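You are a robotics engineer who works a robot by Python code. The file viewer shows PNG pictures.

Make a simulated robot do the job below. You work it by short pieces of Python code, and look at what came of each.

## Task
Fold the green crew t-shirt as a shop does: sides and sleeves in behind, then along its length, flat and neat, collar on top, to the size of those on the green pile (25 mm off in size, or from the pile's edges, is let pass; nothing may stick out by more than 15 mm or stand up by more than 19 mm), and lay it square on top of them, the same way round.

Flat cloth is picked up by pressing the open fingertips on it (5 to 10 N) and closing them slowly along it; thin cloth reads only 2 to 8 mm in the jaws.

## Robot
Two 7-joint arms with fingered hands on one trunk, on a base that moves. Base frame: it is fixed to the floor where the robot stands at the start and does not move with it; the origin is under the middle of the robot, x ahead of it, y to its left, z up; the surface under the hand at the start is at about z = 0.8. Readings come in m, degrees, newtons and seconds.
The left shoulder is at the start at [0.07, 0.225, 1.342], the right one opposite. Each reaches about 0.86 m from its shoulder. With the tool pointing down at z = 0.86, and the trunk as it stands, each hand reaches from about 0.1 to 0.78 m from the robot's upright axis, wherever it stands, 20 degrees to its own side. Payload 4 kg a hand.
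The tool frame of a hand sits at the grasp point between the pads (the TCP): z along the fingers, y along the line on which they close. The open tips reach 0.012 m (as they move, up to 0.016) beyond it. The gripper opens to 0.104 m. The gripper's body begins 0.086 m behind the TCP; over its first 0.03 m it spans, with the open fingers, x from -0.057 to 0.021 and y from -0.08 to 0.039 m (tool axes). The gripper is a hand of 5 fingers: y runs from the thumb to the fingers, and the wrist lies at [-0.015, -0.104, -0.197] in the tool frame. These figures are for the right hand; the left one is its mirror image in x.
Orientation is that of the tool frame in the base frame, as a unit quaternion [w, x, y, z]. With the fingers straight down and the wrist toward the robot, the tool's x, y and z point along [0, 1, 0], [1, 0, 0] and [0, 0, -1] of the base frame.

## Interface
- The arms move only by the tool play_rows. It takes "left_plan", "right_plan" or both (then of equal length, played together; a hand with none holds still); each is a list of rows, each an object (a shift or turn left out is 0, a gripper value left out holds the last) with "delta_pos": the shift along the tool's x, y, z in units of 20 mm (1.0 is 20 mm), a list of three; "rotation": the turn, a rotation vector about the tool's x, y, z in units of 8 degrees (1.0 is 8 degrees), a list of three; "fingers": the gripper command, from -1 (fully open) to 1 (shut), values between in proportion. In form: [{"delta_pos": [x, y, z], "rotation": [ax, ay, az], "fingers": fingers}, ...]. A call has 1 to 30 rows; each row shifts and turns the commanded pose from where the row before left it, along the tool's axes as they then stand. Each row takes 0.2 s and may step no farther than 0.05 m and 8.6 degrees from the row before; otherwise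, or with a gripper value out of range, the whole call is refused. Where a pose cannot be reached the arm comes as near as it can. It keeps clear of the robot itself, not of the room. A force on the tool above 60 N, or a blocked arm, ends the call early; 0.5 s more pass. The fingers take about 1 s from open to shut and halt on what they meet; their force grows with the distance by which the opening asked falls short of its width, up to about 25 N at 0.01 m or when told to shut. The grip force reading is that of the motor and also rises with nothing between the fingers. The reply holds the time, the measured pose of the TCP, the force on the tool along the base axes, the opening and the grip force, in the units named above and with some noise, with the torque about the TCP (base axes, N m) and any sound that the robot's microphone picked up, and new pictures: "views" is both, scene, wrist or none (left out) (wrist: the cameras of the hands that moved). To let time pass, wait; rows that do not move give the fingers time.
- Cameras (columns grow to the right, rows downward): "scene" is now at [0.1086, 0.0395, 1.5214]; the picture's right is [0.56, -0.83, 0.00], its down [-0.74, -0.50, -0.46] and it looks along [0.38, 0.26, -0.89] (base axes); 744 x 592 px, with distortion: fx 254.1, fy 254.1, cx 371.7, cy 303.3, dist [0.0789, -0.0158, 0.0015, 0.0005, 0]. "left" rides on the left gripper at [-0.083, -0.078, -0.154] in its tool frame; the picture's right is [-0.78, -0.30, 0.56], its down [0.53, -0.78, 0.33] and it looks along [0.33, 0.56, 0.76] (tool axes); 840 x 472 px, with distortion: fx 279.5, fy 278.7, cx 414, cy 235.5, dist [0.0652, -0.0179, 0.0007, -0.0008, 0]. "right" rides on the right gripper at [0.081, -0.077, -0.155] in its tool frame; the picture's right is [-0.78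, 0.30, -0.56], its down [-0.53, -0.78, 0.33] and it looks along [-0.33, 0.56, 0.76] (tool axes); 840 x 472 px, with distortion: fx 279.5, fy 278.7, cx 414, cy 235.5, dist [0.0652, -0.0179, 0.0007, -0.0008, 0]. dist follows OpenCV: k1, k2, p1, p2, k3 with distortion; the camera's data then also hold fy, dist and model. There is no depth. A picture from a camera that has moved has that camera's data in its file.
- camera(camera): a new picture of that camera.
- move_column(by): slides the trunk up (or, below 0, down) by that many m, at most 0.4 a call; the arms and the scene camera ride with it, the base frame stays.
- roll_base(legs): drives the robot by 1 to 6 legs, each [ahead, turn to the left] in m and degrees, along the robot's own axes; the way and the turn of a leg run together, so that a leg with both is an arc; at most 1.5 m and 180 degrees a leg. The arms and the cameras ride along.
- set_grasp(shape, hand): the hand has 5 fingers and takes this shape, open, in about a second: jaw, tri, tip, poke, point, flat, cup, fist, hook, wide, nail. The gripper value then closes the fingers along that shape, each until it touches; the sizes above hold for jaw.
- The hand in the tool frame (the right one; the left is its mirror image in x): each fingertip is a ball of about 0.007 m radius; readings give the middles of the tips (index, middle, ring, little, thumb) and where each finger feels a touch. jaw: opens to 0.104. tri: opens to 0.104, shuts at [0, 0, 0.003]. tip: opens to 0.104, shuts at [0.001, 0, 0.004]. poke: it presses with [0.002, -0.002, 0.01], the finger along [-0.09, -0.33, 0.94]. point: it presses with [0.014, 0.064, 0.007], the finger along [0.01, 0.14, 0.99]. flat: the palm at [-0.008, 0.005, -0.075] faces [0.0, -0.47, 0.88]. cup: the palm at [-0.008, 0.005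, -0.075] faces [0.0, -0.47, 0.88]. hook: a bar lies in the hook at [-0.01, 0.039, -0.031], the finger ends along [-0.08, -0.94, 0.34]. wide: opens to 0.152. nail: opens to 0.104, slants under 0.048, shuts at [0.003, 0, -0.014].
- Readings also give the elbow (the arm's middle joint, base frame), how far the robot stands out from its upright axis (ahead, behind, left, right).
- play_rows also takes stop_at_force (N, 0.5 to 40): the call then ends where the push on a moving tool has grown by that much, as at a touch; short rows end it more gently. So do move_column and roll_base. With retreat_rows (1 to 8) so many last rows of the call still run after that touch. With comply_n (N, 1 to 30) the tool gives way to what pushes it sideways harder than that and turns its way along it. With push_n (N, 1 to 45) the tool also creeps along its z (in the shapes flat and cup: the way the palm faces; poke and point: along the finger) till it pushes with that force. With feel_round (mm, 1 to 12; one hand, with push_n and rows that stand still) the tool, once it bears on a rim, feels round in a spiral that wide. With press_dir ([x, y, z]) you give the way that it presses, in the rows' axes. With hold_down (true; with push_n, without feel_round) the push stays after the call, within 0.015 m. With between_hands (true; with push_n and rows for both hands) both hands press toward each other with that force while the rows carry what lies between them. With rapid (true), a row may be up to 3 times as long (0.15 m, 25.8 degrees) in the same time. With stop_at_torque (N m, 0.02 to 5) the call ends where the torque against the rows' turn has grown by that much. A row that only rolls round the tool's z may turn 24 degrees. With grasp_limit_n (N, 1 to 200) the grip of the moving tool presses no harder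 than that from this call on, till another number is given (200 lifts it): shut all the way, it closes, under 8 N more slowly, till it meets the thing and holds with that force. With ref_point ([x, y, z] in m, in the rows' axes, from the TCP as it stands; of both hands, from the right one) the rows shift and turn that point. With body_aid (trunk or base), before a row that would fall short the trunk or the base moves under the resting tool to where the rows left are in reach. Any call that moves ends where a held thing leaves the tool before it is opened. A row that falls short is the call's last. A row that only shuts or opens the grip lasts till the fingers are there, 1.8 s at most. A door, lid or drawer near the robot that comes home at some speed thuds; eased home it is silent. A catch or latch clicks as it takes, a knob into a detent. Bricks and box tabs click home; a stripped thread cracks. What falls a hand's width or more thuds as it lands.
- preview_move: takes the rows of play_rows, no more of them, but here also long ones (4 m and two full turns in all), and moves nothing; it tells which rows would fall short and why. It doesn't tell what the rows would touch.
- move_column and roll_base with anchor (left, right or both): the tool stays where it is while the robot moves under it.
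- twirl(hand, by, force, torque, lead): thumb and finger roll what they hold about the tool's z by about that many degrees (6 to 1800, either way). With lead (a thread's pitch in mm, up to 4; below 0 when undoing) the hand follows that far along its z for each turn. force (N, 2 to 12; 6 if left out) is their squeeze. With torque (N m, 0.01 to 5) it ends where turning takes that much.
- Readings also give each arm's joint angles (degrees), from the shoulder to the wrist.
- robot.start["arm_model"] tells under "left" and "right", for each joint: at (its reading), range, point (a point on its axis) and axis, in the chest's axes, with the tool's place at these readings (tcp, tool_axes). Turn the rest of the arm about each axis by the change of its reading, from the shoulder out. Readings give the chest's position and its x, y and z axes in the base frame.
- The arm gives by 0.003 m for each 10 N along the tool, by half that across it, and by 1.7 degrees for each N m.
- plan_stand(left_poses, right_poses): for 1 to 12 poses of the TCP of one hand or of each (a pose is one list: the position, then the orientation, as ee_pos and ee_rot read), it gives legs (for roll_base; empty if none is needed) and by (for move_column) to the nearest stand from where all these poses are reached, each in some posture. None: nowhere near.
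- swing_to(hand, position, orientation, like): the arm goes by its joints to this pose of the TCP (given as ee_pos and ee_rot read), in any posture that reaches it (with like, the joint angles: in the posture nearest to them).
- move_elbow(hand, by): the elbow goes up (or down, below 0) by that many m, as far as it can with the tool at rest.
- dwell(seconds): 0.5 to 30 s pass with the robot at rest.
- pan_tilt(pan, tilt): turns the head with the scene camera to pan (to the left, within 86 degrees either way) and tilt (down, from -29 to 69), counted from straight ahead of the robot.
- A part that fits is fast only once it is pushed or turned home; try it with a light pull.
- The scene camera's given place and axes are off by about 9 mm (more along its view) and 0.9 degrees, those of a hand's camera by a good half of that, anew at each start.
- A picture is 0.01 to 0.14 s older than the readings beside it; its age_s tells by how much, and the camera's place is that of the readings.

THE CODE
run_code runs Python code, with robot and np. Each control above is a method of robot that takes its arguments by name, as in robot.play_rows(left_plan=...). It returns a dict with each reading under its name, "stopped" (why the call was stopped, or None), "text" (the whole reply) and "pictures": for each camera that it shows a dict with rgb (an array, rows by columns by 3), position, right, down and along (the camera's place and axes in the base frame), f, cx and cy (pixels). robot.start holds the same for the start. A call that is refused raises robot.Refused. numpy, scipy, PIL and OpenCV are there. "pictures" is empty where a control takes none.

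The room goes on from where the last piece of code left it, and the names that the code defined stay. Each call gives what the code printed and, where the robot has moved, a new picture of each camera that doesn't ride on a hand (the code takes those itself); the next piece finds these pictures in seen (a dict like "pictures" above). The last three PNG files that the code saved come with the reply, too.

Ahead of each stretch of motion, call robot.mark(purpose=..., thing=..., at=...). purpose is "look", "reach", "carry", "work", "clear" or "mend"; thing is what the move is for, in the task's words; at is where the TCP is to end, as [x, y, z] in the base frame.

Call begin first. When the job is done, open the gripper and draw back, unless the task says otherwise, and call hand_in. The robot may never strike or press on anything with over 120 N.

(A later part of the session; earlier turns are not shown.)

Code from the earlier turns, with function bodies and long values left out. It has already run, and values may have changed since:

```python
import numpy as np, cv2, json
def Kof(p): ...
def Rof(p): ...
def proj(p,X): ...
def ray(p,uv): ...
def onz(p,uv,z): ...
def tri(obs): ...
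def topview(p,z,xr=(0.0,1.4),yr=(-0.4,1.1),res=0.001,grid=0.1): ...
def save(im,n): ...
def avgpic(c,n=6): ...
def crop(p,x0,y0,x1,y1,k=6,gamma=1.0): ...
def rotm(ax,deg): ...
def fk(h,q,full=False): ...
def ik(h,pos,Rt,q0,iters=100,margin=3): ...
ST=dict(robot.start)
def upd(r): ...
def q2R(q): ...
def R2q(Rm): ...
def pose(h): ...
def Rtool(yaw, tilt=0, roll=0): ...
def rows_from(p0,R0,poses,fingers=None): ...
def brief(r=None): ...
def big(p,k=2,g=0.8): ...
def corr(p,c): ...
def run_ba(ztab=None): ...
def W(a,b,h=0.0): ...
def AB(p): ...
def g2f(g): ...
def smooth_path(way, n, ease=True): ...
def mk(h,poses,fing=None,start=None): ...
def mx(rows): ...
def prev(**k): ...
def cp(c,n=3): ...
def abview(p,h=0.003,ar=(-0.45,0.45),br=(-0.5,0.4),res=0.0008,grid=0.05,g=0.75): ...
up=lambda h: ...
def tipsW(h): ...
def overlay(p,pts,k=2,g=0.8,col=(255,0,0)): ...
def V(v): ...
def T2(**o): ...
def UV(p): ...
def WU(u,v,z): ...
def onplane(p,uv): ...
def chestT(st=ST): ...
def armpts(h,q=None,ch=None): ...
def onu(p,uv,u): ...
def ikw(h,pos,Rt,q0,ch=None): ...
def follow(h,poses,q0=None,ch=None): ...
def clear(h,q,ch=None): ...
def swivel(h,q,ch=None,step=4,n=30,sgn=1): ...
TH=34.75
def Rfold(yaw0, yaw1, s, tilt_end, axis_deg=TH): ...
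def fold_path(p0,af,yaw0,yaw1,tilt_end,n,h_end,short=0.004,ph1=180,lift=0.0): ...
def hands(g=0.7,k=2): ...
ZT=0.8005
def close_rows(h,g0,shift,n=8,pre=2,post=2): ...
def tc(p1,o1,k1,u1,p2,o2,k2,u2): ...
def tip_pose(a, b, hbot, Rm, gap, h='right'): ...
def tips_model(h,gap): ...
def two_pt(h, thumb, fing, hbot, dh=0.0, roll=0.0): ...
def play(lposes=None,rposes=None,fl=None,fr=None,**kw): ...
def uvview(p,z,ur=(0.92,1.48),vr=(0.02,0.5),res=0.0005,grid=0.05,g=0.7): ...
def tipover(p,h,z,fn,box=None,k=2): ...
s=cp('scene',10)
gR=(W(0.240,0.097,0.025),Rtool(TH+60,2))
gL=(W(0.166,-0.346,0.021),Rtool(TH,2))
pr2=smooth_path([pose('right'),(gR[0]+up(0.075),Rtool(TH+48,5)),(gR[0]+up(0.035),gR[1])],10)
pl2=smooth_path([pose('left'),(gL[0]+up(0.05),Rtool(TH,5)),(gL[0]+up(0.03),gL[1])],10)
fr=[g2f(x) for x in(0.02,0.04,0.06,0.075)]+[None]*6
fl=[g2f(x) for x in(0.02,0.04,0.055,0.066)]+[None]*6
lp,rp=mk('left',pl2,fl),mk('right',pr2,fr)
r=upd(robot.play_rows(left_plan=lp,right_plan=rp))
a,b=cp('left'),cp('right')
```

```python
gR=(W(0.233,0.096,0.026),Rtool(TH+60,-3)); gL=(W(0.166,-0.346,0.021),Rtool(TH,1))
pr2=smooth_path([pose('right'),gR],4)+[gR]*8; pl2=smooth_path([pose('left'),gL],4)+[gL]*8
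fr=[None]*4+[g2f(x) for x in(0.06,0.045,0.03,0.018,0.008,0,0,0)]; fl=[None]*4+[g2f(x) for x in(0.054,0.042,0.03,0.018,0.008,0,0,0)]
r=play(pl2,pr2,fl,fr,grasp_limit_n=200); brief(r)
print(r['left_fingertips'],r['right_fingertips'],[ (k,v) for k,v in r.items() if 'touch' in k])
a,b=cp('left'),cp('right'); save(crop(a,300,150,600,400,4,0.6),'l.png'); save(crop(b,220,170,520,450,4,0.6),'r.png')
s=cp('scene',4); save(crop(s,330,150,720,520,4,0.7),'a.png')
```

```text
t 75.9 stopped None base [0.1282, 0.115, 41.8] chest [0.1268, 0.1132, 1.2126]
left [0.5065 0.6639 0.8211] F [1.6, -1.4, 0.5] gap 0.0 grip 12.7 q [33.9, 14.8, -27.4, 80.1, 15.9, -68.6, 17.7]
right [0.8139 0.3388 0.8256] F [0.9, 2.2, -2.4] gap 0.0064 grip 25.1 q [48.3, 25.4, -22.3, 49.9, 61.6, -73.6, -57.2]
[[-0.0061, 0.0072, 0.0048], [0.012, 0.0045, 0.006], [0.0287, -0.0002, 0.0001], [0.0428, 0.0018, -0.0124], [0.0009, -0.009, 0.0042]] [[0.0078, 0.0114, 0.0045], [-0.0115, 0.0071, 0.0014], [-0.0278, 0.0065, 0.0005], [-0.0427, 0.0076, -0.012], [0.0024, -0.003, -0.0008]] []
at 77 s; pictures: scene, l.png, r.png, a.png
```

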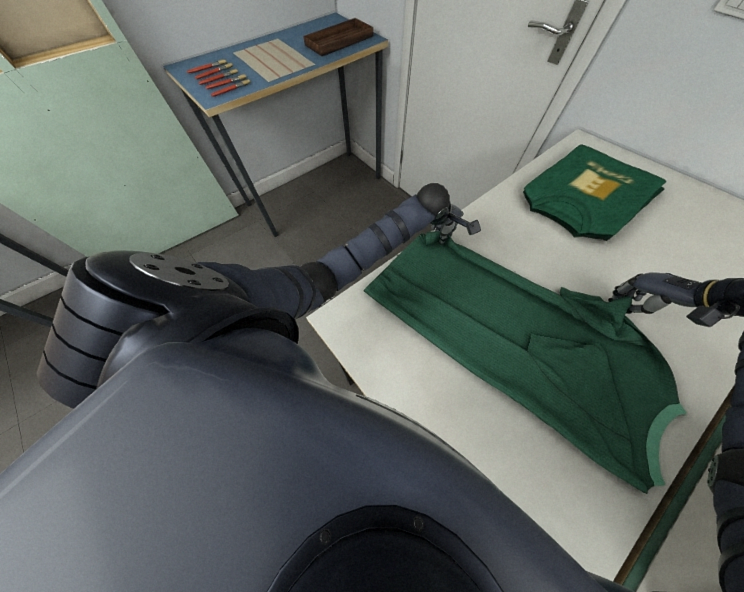

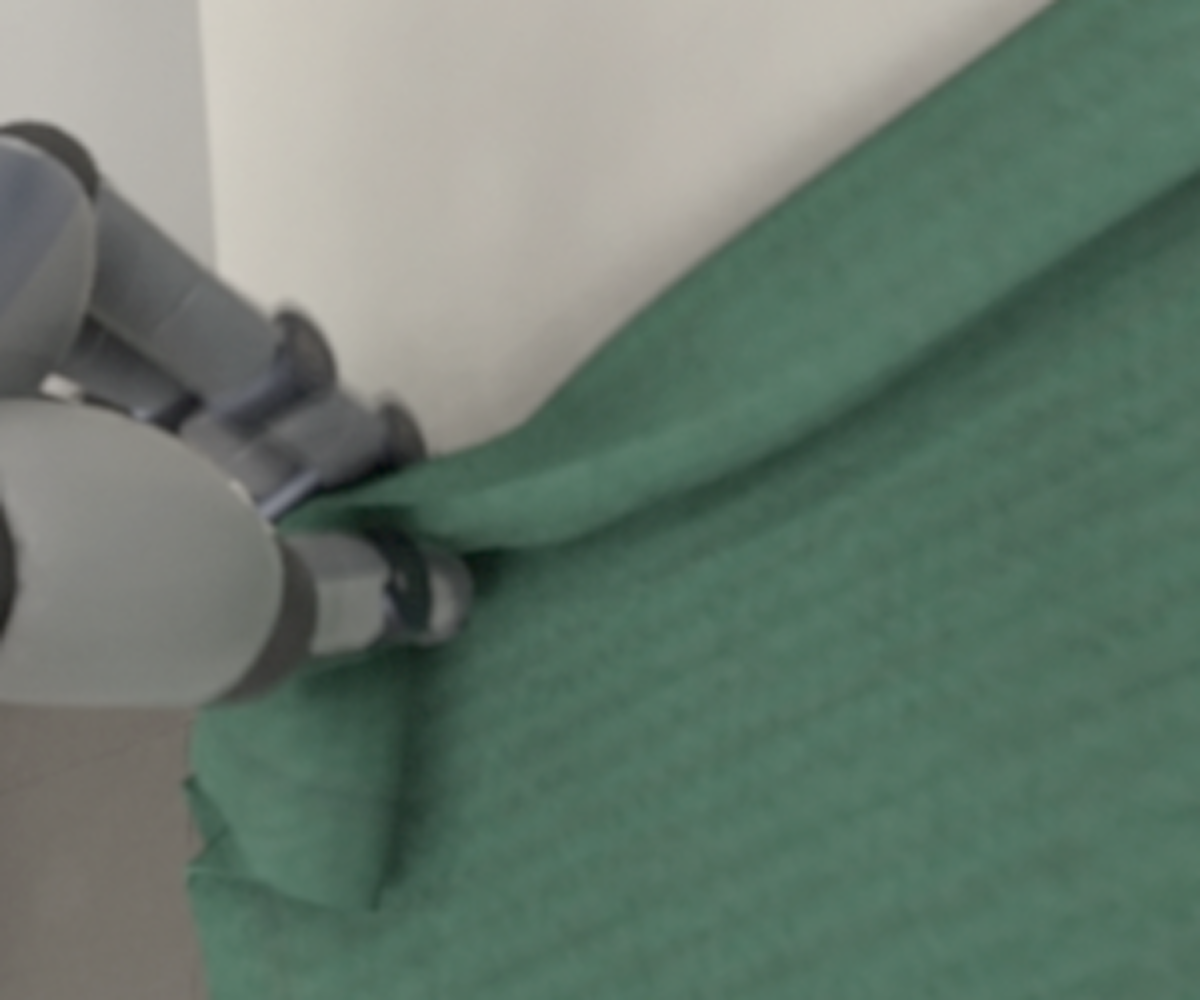

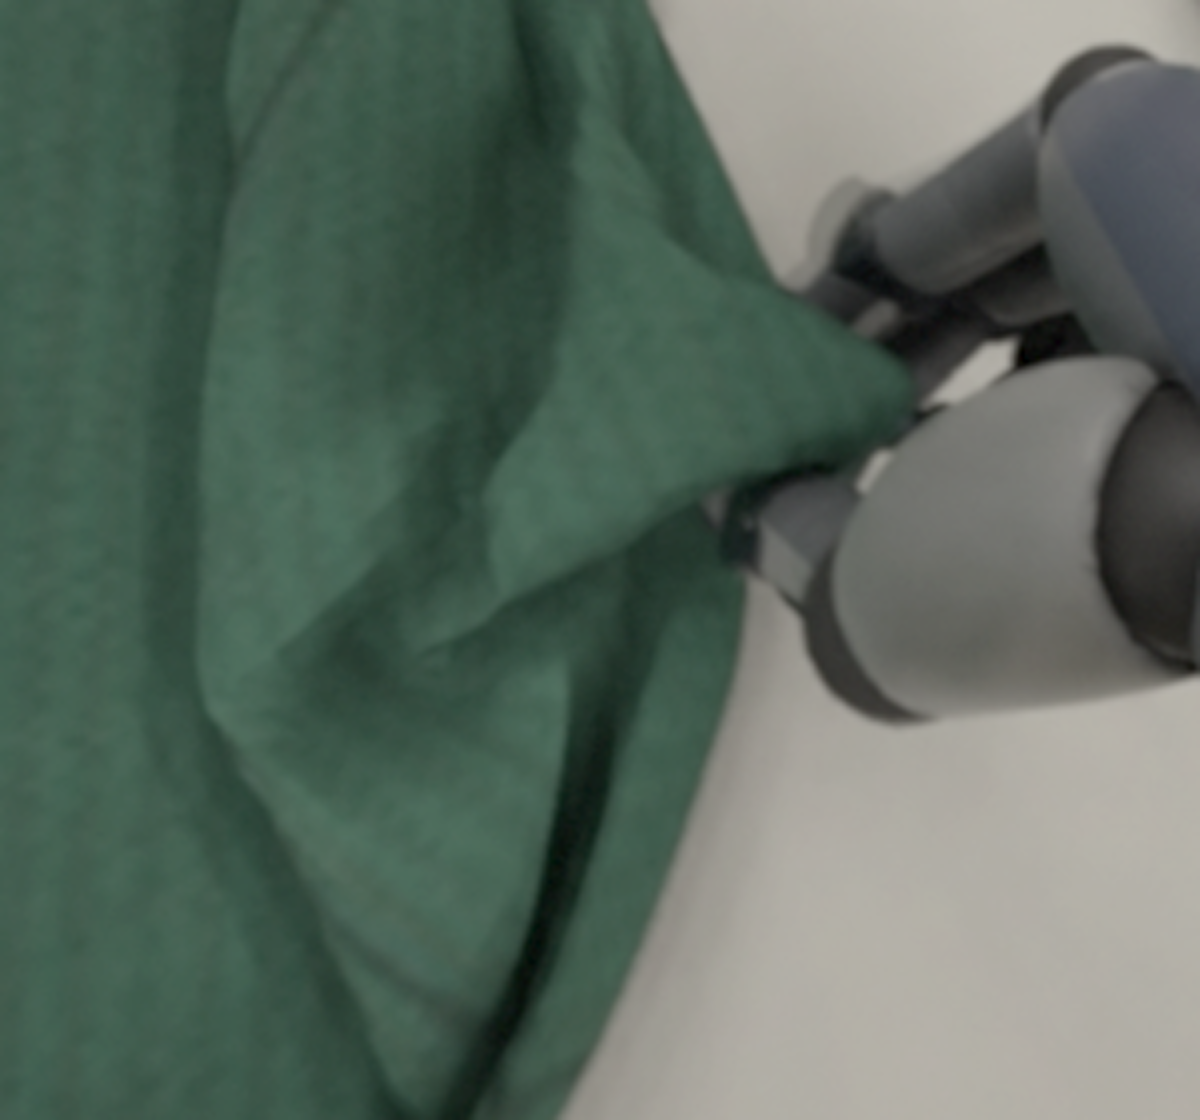

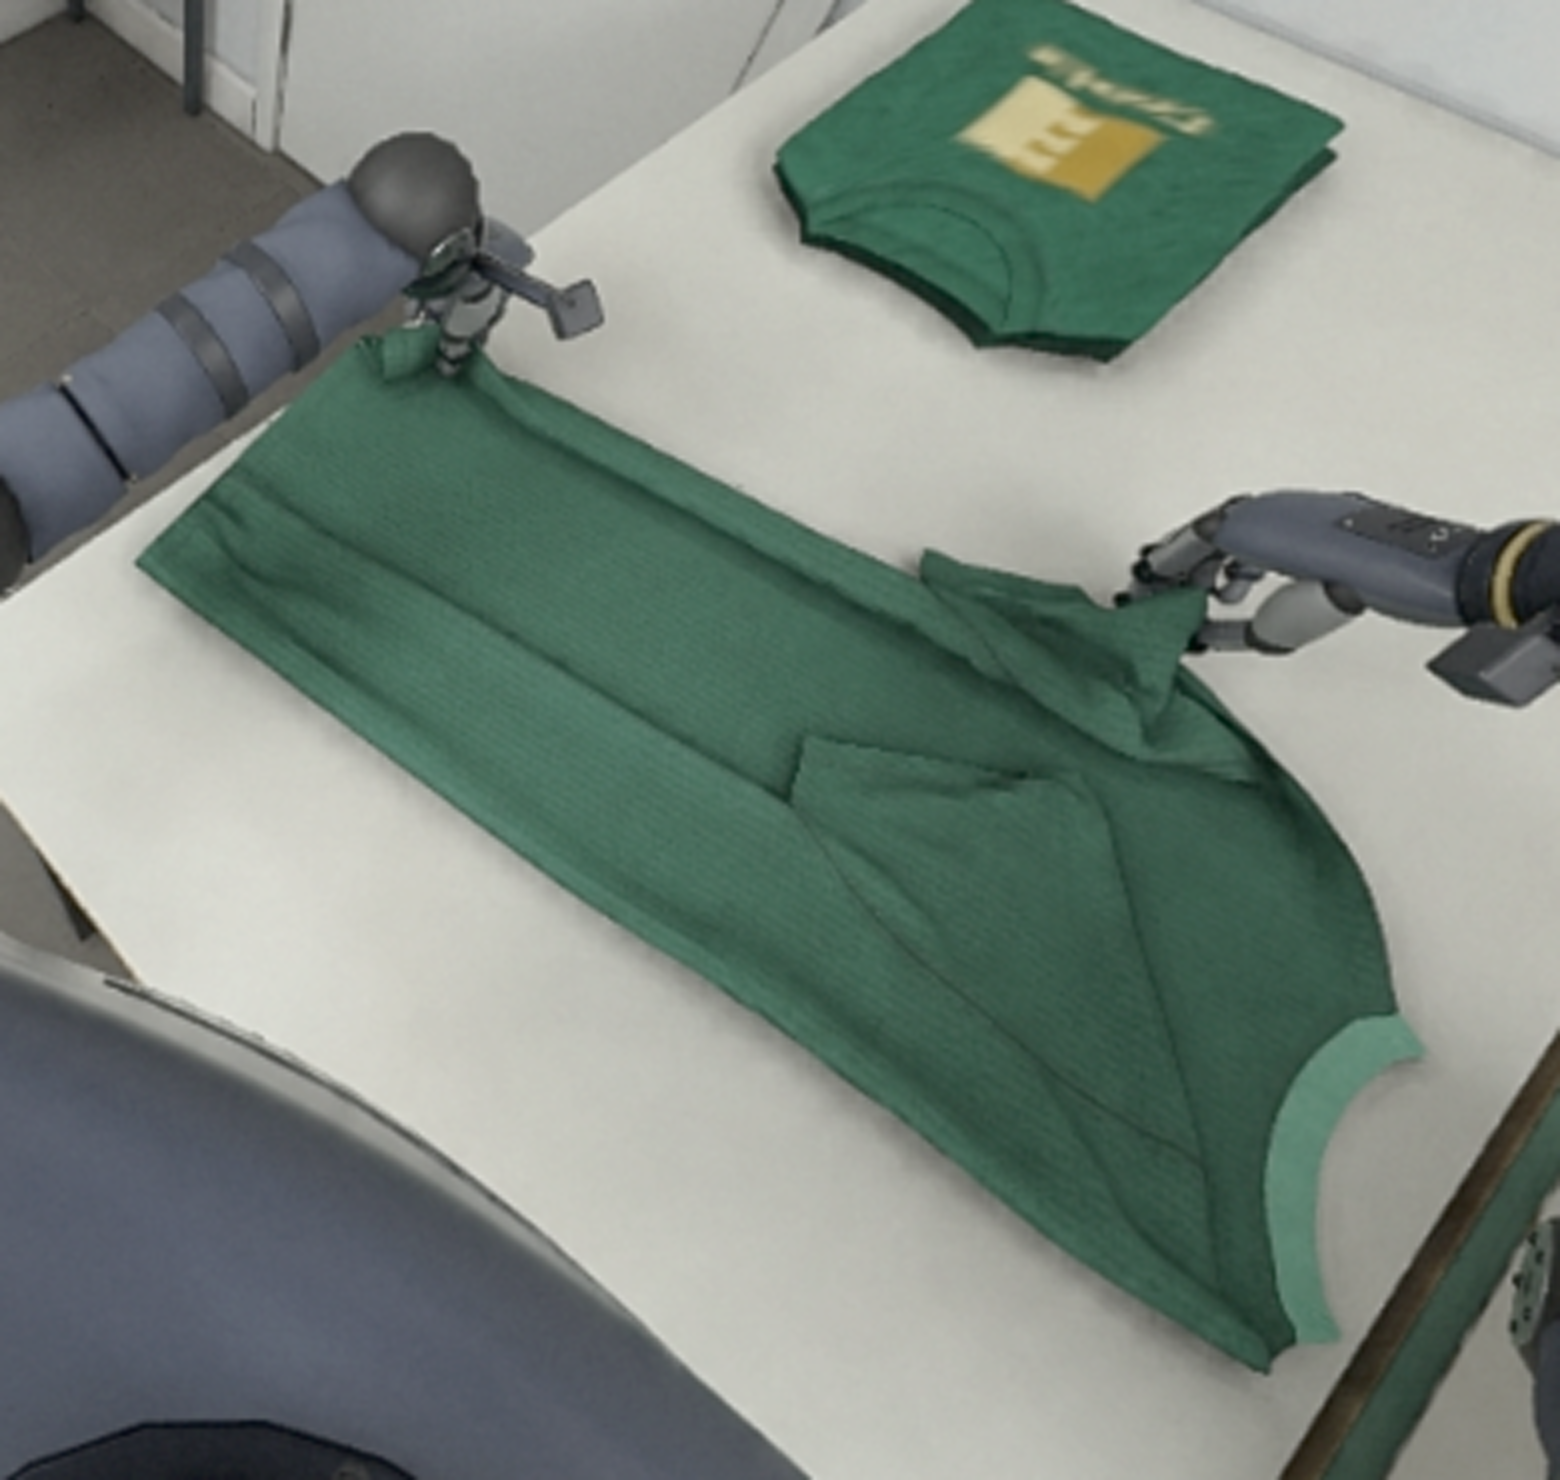

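```python
pr2=smooth_path([pose('right'),(W(0.222,0.112,0.075),Rtool(TH+40,3))],6)
pl2=smooth_path([pose('left'),(W(0.158,-0.347,0.036),Rtool(TH,8))],6)
robot.mark(purpose='work',thing='green crew t-shirt: fold the far side in',at=[float(x) for x in W(-0.02,0.11,0.04)])
r=play(pl2,pr2); brief(r); print(clear('right',ST['right_joint angles']))
a,b=cp('left'),cp('right'); save(crop(a,300,150,600,400,4,0.6),'l.png'); save(crop(b,180,150,520,472,4,0.6),'r.png')
s=cp('scene',4); save(crop(s,330,150,720,520,4,0.7),'a.png')
```

```text
t 79.0 stopped None base [0.1282, 0.115, 41.8] chest [0.1268, 0.1132, 1.2126]
left [0.4996 0.6595 0.8358] F [0.7, 0.0, -0.3] gap 0.0 grip 24.9 q [28.8, 17.0, -26.3, 88.3, 13.6, -64.4, 19.6]
right [0.8138 0.3183 0.8758] F [0.4, 2.7, -2.0] gap 0.0034 grip 25.0 q [37.6, 31.8, -16.1, 74.1, 54.9, -70.1, -28.5]
0.10726170661695
at 81 s; pictures: scene, l.png, r.png, a.png
```

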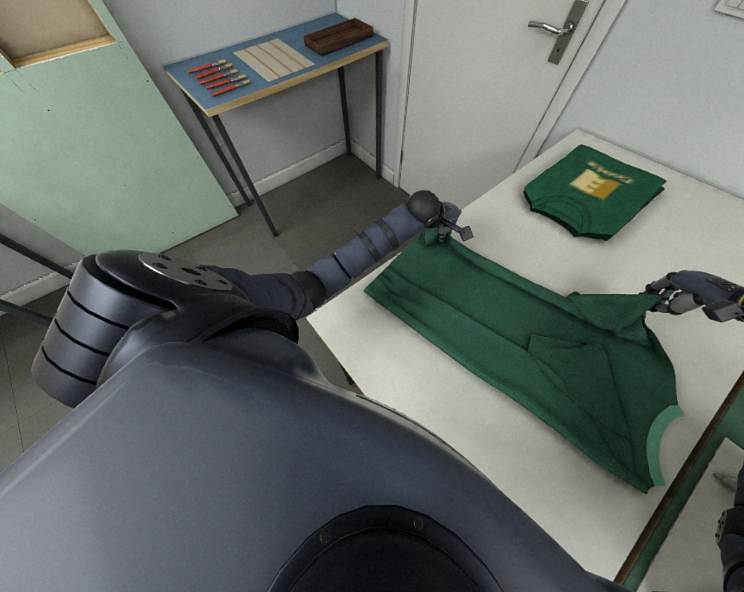

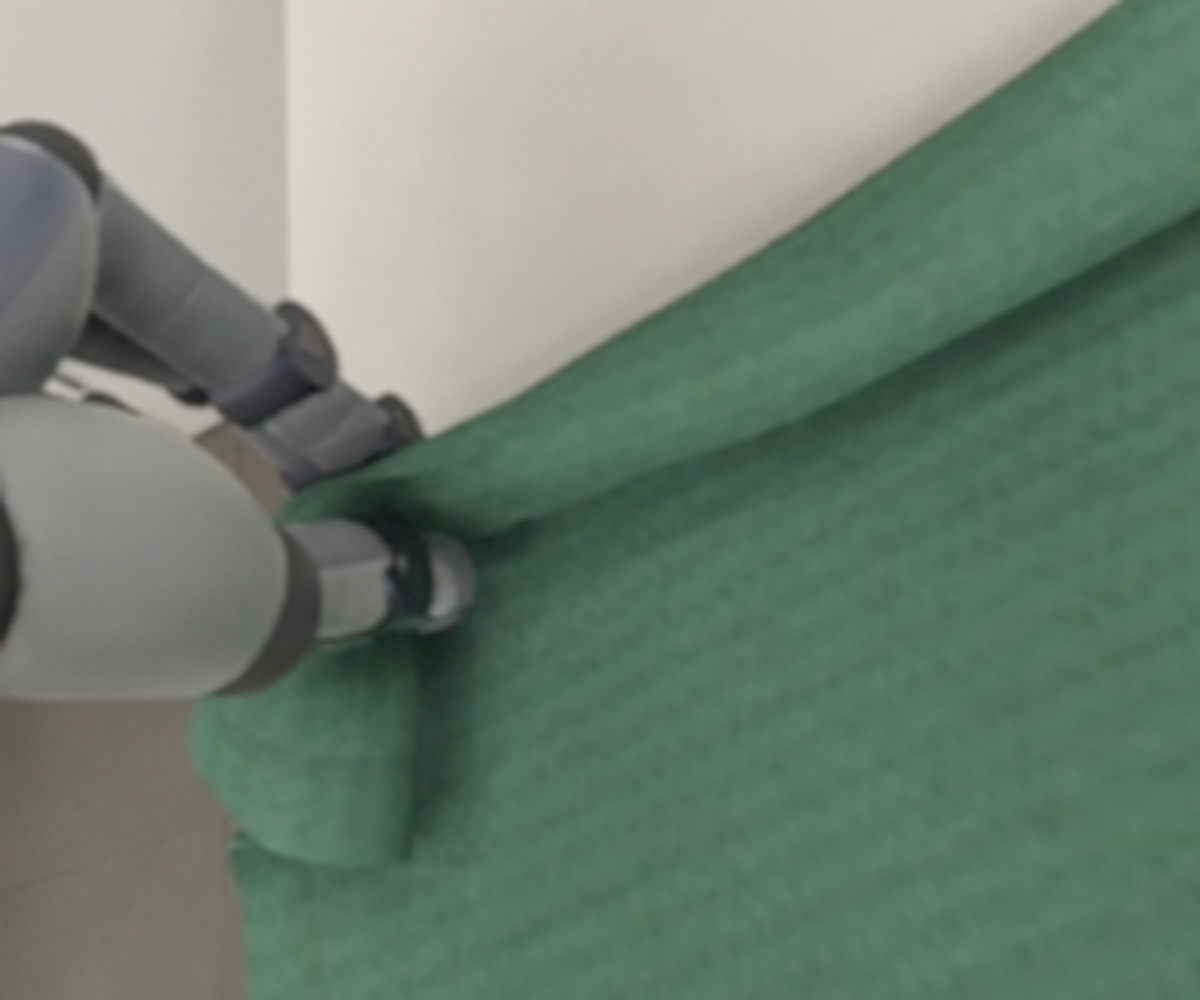

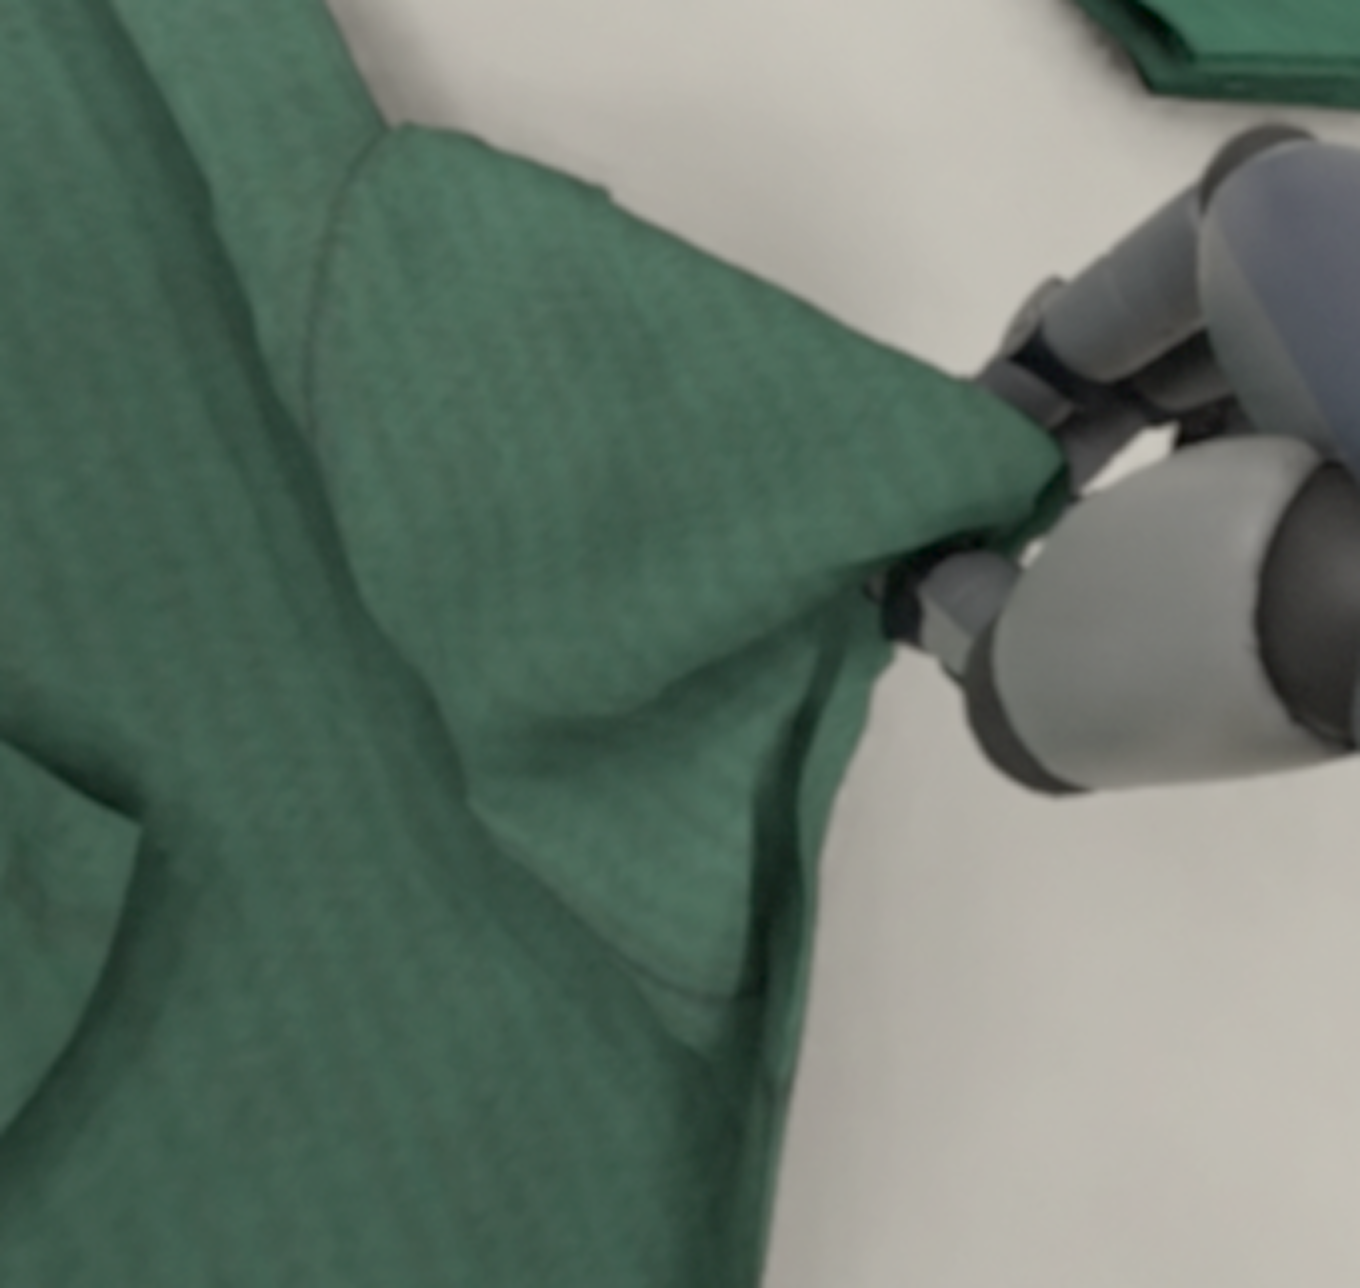

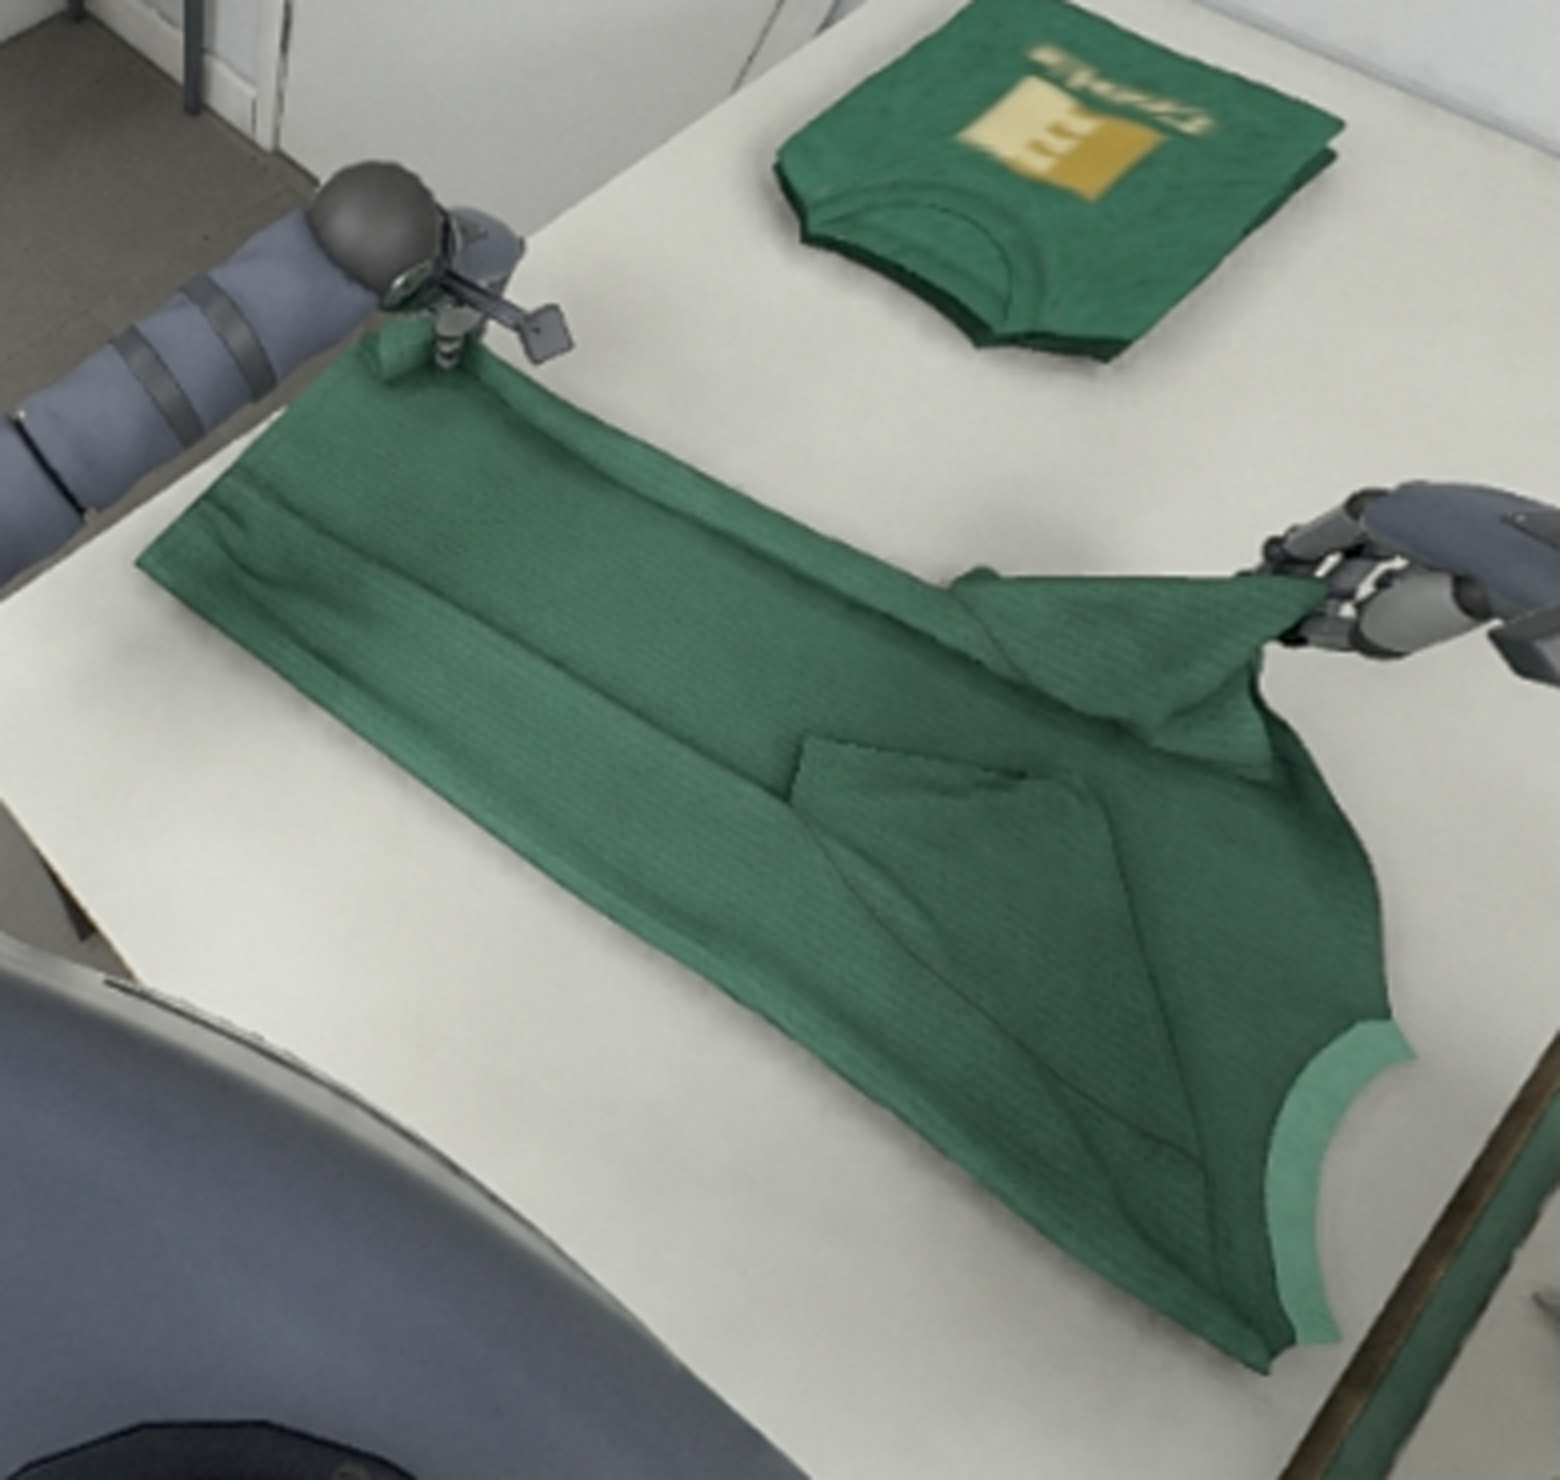

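```python
def Rf(yaw,tilt): return Rfold(yaw,yaw,1,tilt)
wayR=[pose('right'),(W(0.19,0.122,0.122),Rf(TH+22,10)),(W(0.147,0.125,0.138),Rf(TH+12,18)),(W(0.09,0.125,0.118),Rf(TH+8,28)),(W(0.035,0.125,0.078),Rf(TH+8,38)),(W(0.005,0.125,0.045),Rf(TH+8,45))]
pr=smooth_path(wayR,16)
for (q,e),p in zip(follow('right',pr),pr): print(np.round(AB(p[0]),2),np.round(q),np.round(UV(armpts('right',q)[3]),2),round(clear('right',q),3))
qs=swivel('right',ST['right_joint angles'],step=16,n=5,sgn=1)
print(UV(ST['right_elbow']))
for q0 in qs: print(np.round(q0),np.round(UV(armpts('right',q0)[3]),3),round(min(clear('right',q) for q,e in follow('right',pr,q0)),3),round(min(armpts('right',q)[3][2] for q,e in follow('right',pr,q0)),3))
```

```text
[0.22 0.11 0.08] [ 36.  32. -16.  77.  53. -70. -25.] [ 0.52 -0.26  1.  ] 0.104
[0.22 0.12 0.09] [ 35.  33. -15.  81.  51. -69. -20.] [ 0.51 -0.27  0.99] 0.101
[0.21 0.12 0.1 ] [ 33.  34. -14.  86.  48. -69. -15.] [ 0.5  -0.27  0.99] 0.097
[0.2  0.12 0.11] [ 30.  35. -13.  91.  44. -69.  -9.] [ 0.5  -0.28  0.99] 0.095
[0.19 0.12 0.12] [ 27.  35. -12.  97.  39. -70.  -3.] [ 0.48 -0.28  0.98] 0.092
[0.18 0.12 0.13] [ 24.  35. -10. 102.  35. -69.   3.] [ 0.47 -0.29  0.97] 0.091
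[0.16 0.12 0.13] [ 19.  35.  -7. 109.  30. -69.   8.] [ 0.45 -0.3   0.96] 0.089
[0.15 0.13 0.14] [ 13.  35.  -5. 116.  24. -68.  14.] [ 0.42 -0.3   0.95] 0.09
[0.12 0.13 0.13] [  4.  34.  -2. 122.  19. -63.  17.] [ 0.38 -0.31  0.94] 0.09
[0.09 0.13 0.12] [ -5.  31.   0. 126.  12. -56.  19.] [ 0.34 -0.31  0.93] 0.098
[0.07 0.13 0.11] [-13.  28.   2. 129.   7. -48.  19.] [ 0.3  -0.31  0.92] 0.115
[0.05 0.12 0.09] [-19.  25.   3. 129.   2. -40.  19.] [ 0.26 -0.31  0.92] 0.131
[0.04 0.13 0.08] [-25.  22.   4. 129.  -2. -31.  19.] [ 0.22 -0.3   0.93] 0.147
[0.02 0.12 0.07] [-29.  18.   5. 127.  -6. -23.  19.] [ 0.2  -0.29  0.93] 0.163
[0.01 0.12 0.06] [-32.  15.   6. 125.  -8. -15.  19.] [ 0.18 -0.27  0.93] 0.177
[0.   0.13 0.04] [-33.  12.   6. 123. -10.  -9.  18.] [ 0.16 -0.26  0.93] 0.188
[ 0.52320311 -0.25504216  1.        ]
[ 36.  25.  -6.  74.  47. -76. -33.] [ 0.518 -0.225  0.983] 0.134 0.899
[ 36.  18.   3.  74.  39. -81. -38.] [ 0.516 -0.192  0.971] 0.167 0.885
[ 37.  12.  13.  74.  31. -85. -44.] [ 0.515 -0.156  0.967] 0.19 0.883
[ 39.   5.  22.  74.  22. -88. -51.] [ 0.516 -0.121  0.969] 0.192 0.892
[ 42.  -1.  31.  74.  13. -90. -58.] [ 0.519 -0.087  0.978] 0.192 0.899
at 81 s; pictures: none, as the robot has not moved
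```

```python
r=upd(robot.move_elbow(hand='right',by=-0.024)); print(UV(ST['right_elbow']),clear('right',ST['right_joint angles']))
wayR[0]=pose('right')
pr=smooth_path(wayR[:4],10)
pl=smooth_path([pose('left'),(W(0.143,-0.349,0.052),Rf(TH,18)),(W(0.122,-0.35,0.05),Rf(TH,28))],10)
r=play(pl,pr); brief(r); print(UV(ST['right_elbow']),clear('right',ST['right_joint angles']))
a,b=hands()
s=cp('scene',4); save(crop(s,330,150,720,520,4,0.7),'a.png')
```

```text
[ 0.51777341 -0.2149109   0.979     ] 0.14770155667104837
t 87.6 stopped None base [0.1282, 0.115, 41.8] chest [0.1267, 0.1133, 1.2133]
left [0.4679 0.6416 0.8506] F [0.7, -1.3, -1.0] gap 0.0 grip 24.5 q [11.1, 19.8, -22.1, 103.6, -2.0, -44.7, 26.9]
right [0.7111 0.2334 0.9191] F [0.8, 0.0, -0.7] gap 0.0 grip 25.0 q [-5.1, 14.8, 8.9, 127.1, 14.2, -58.4, -0.2]
[ 0.31019772 -0.23327747  0.895     ] 0.1628581897481416
at 88 s; pictures: scene, l.png, r.png, a.png
```

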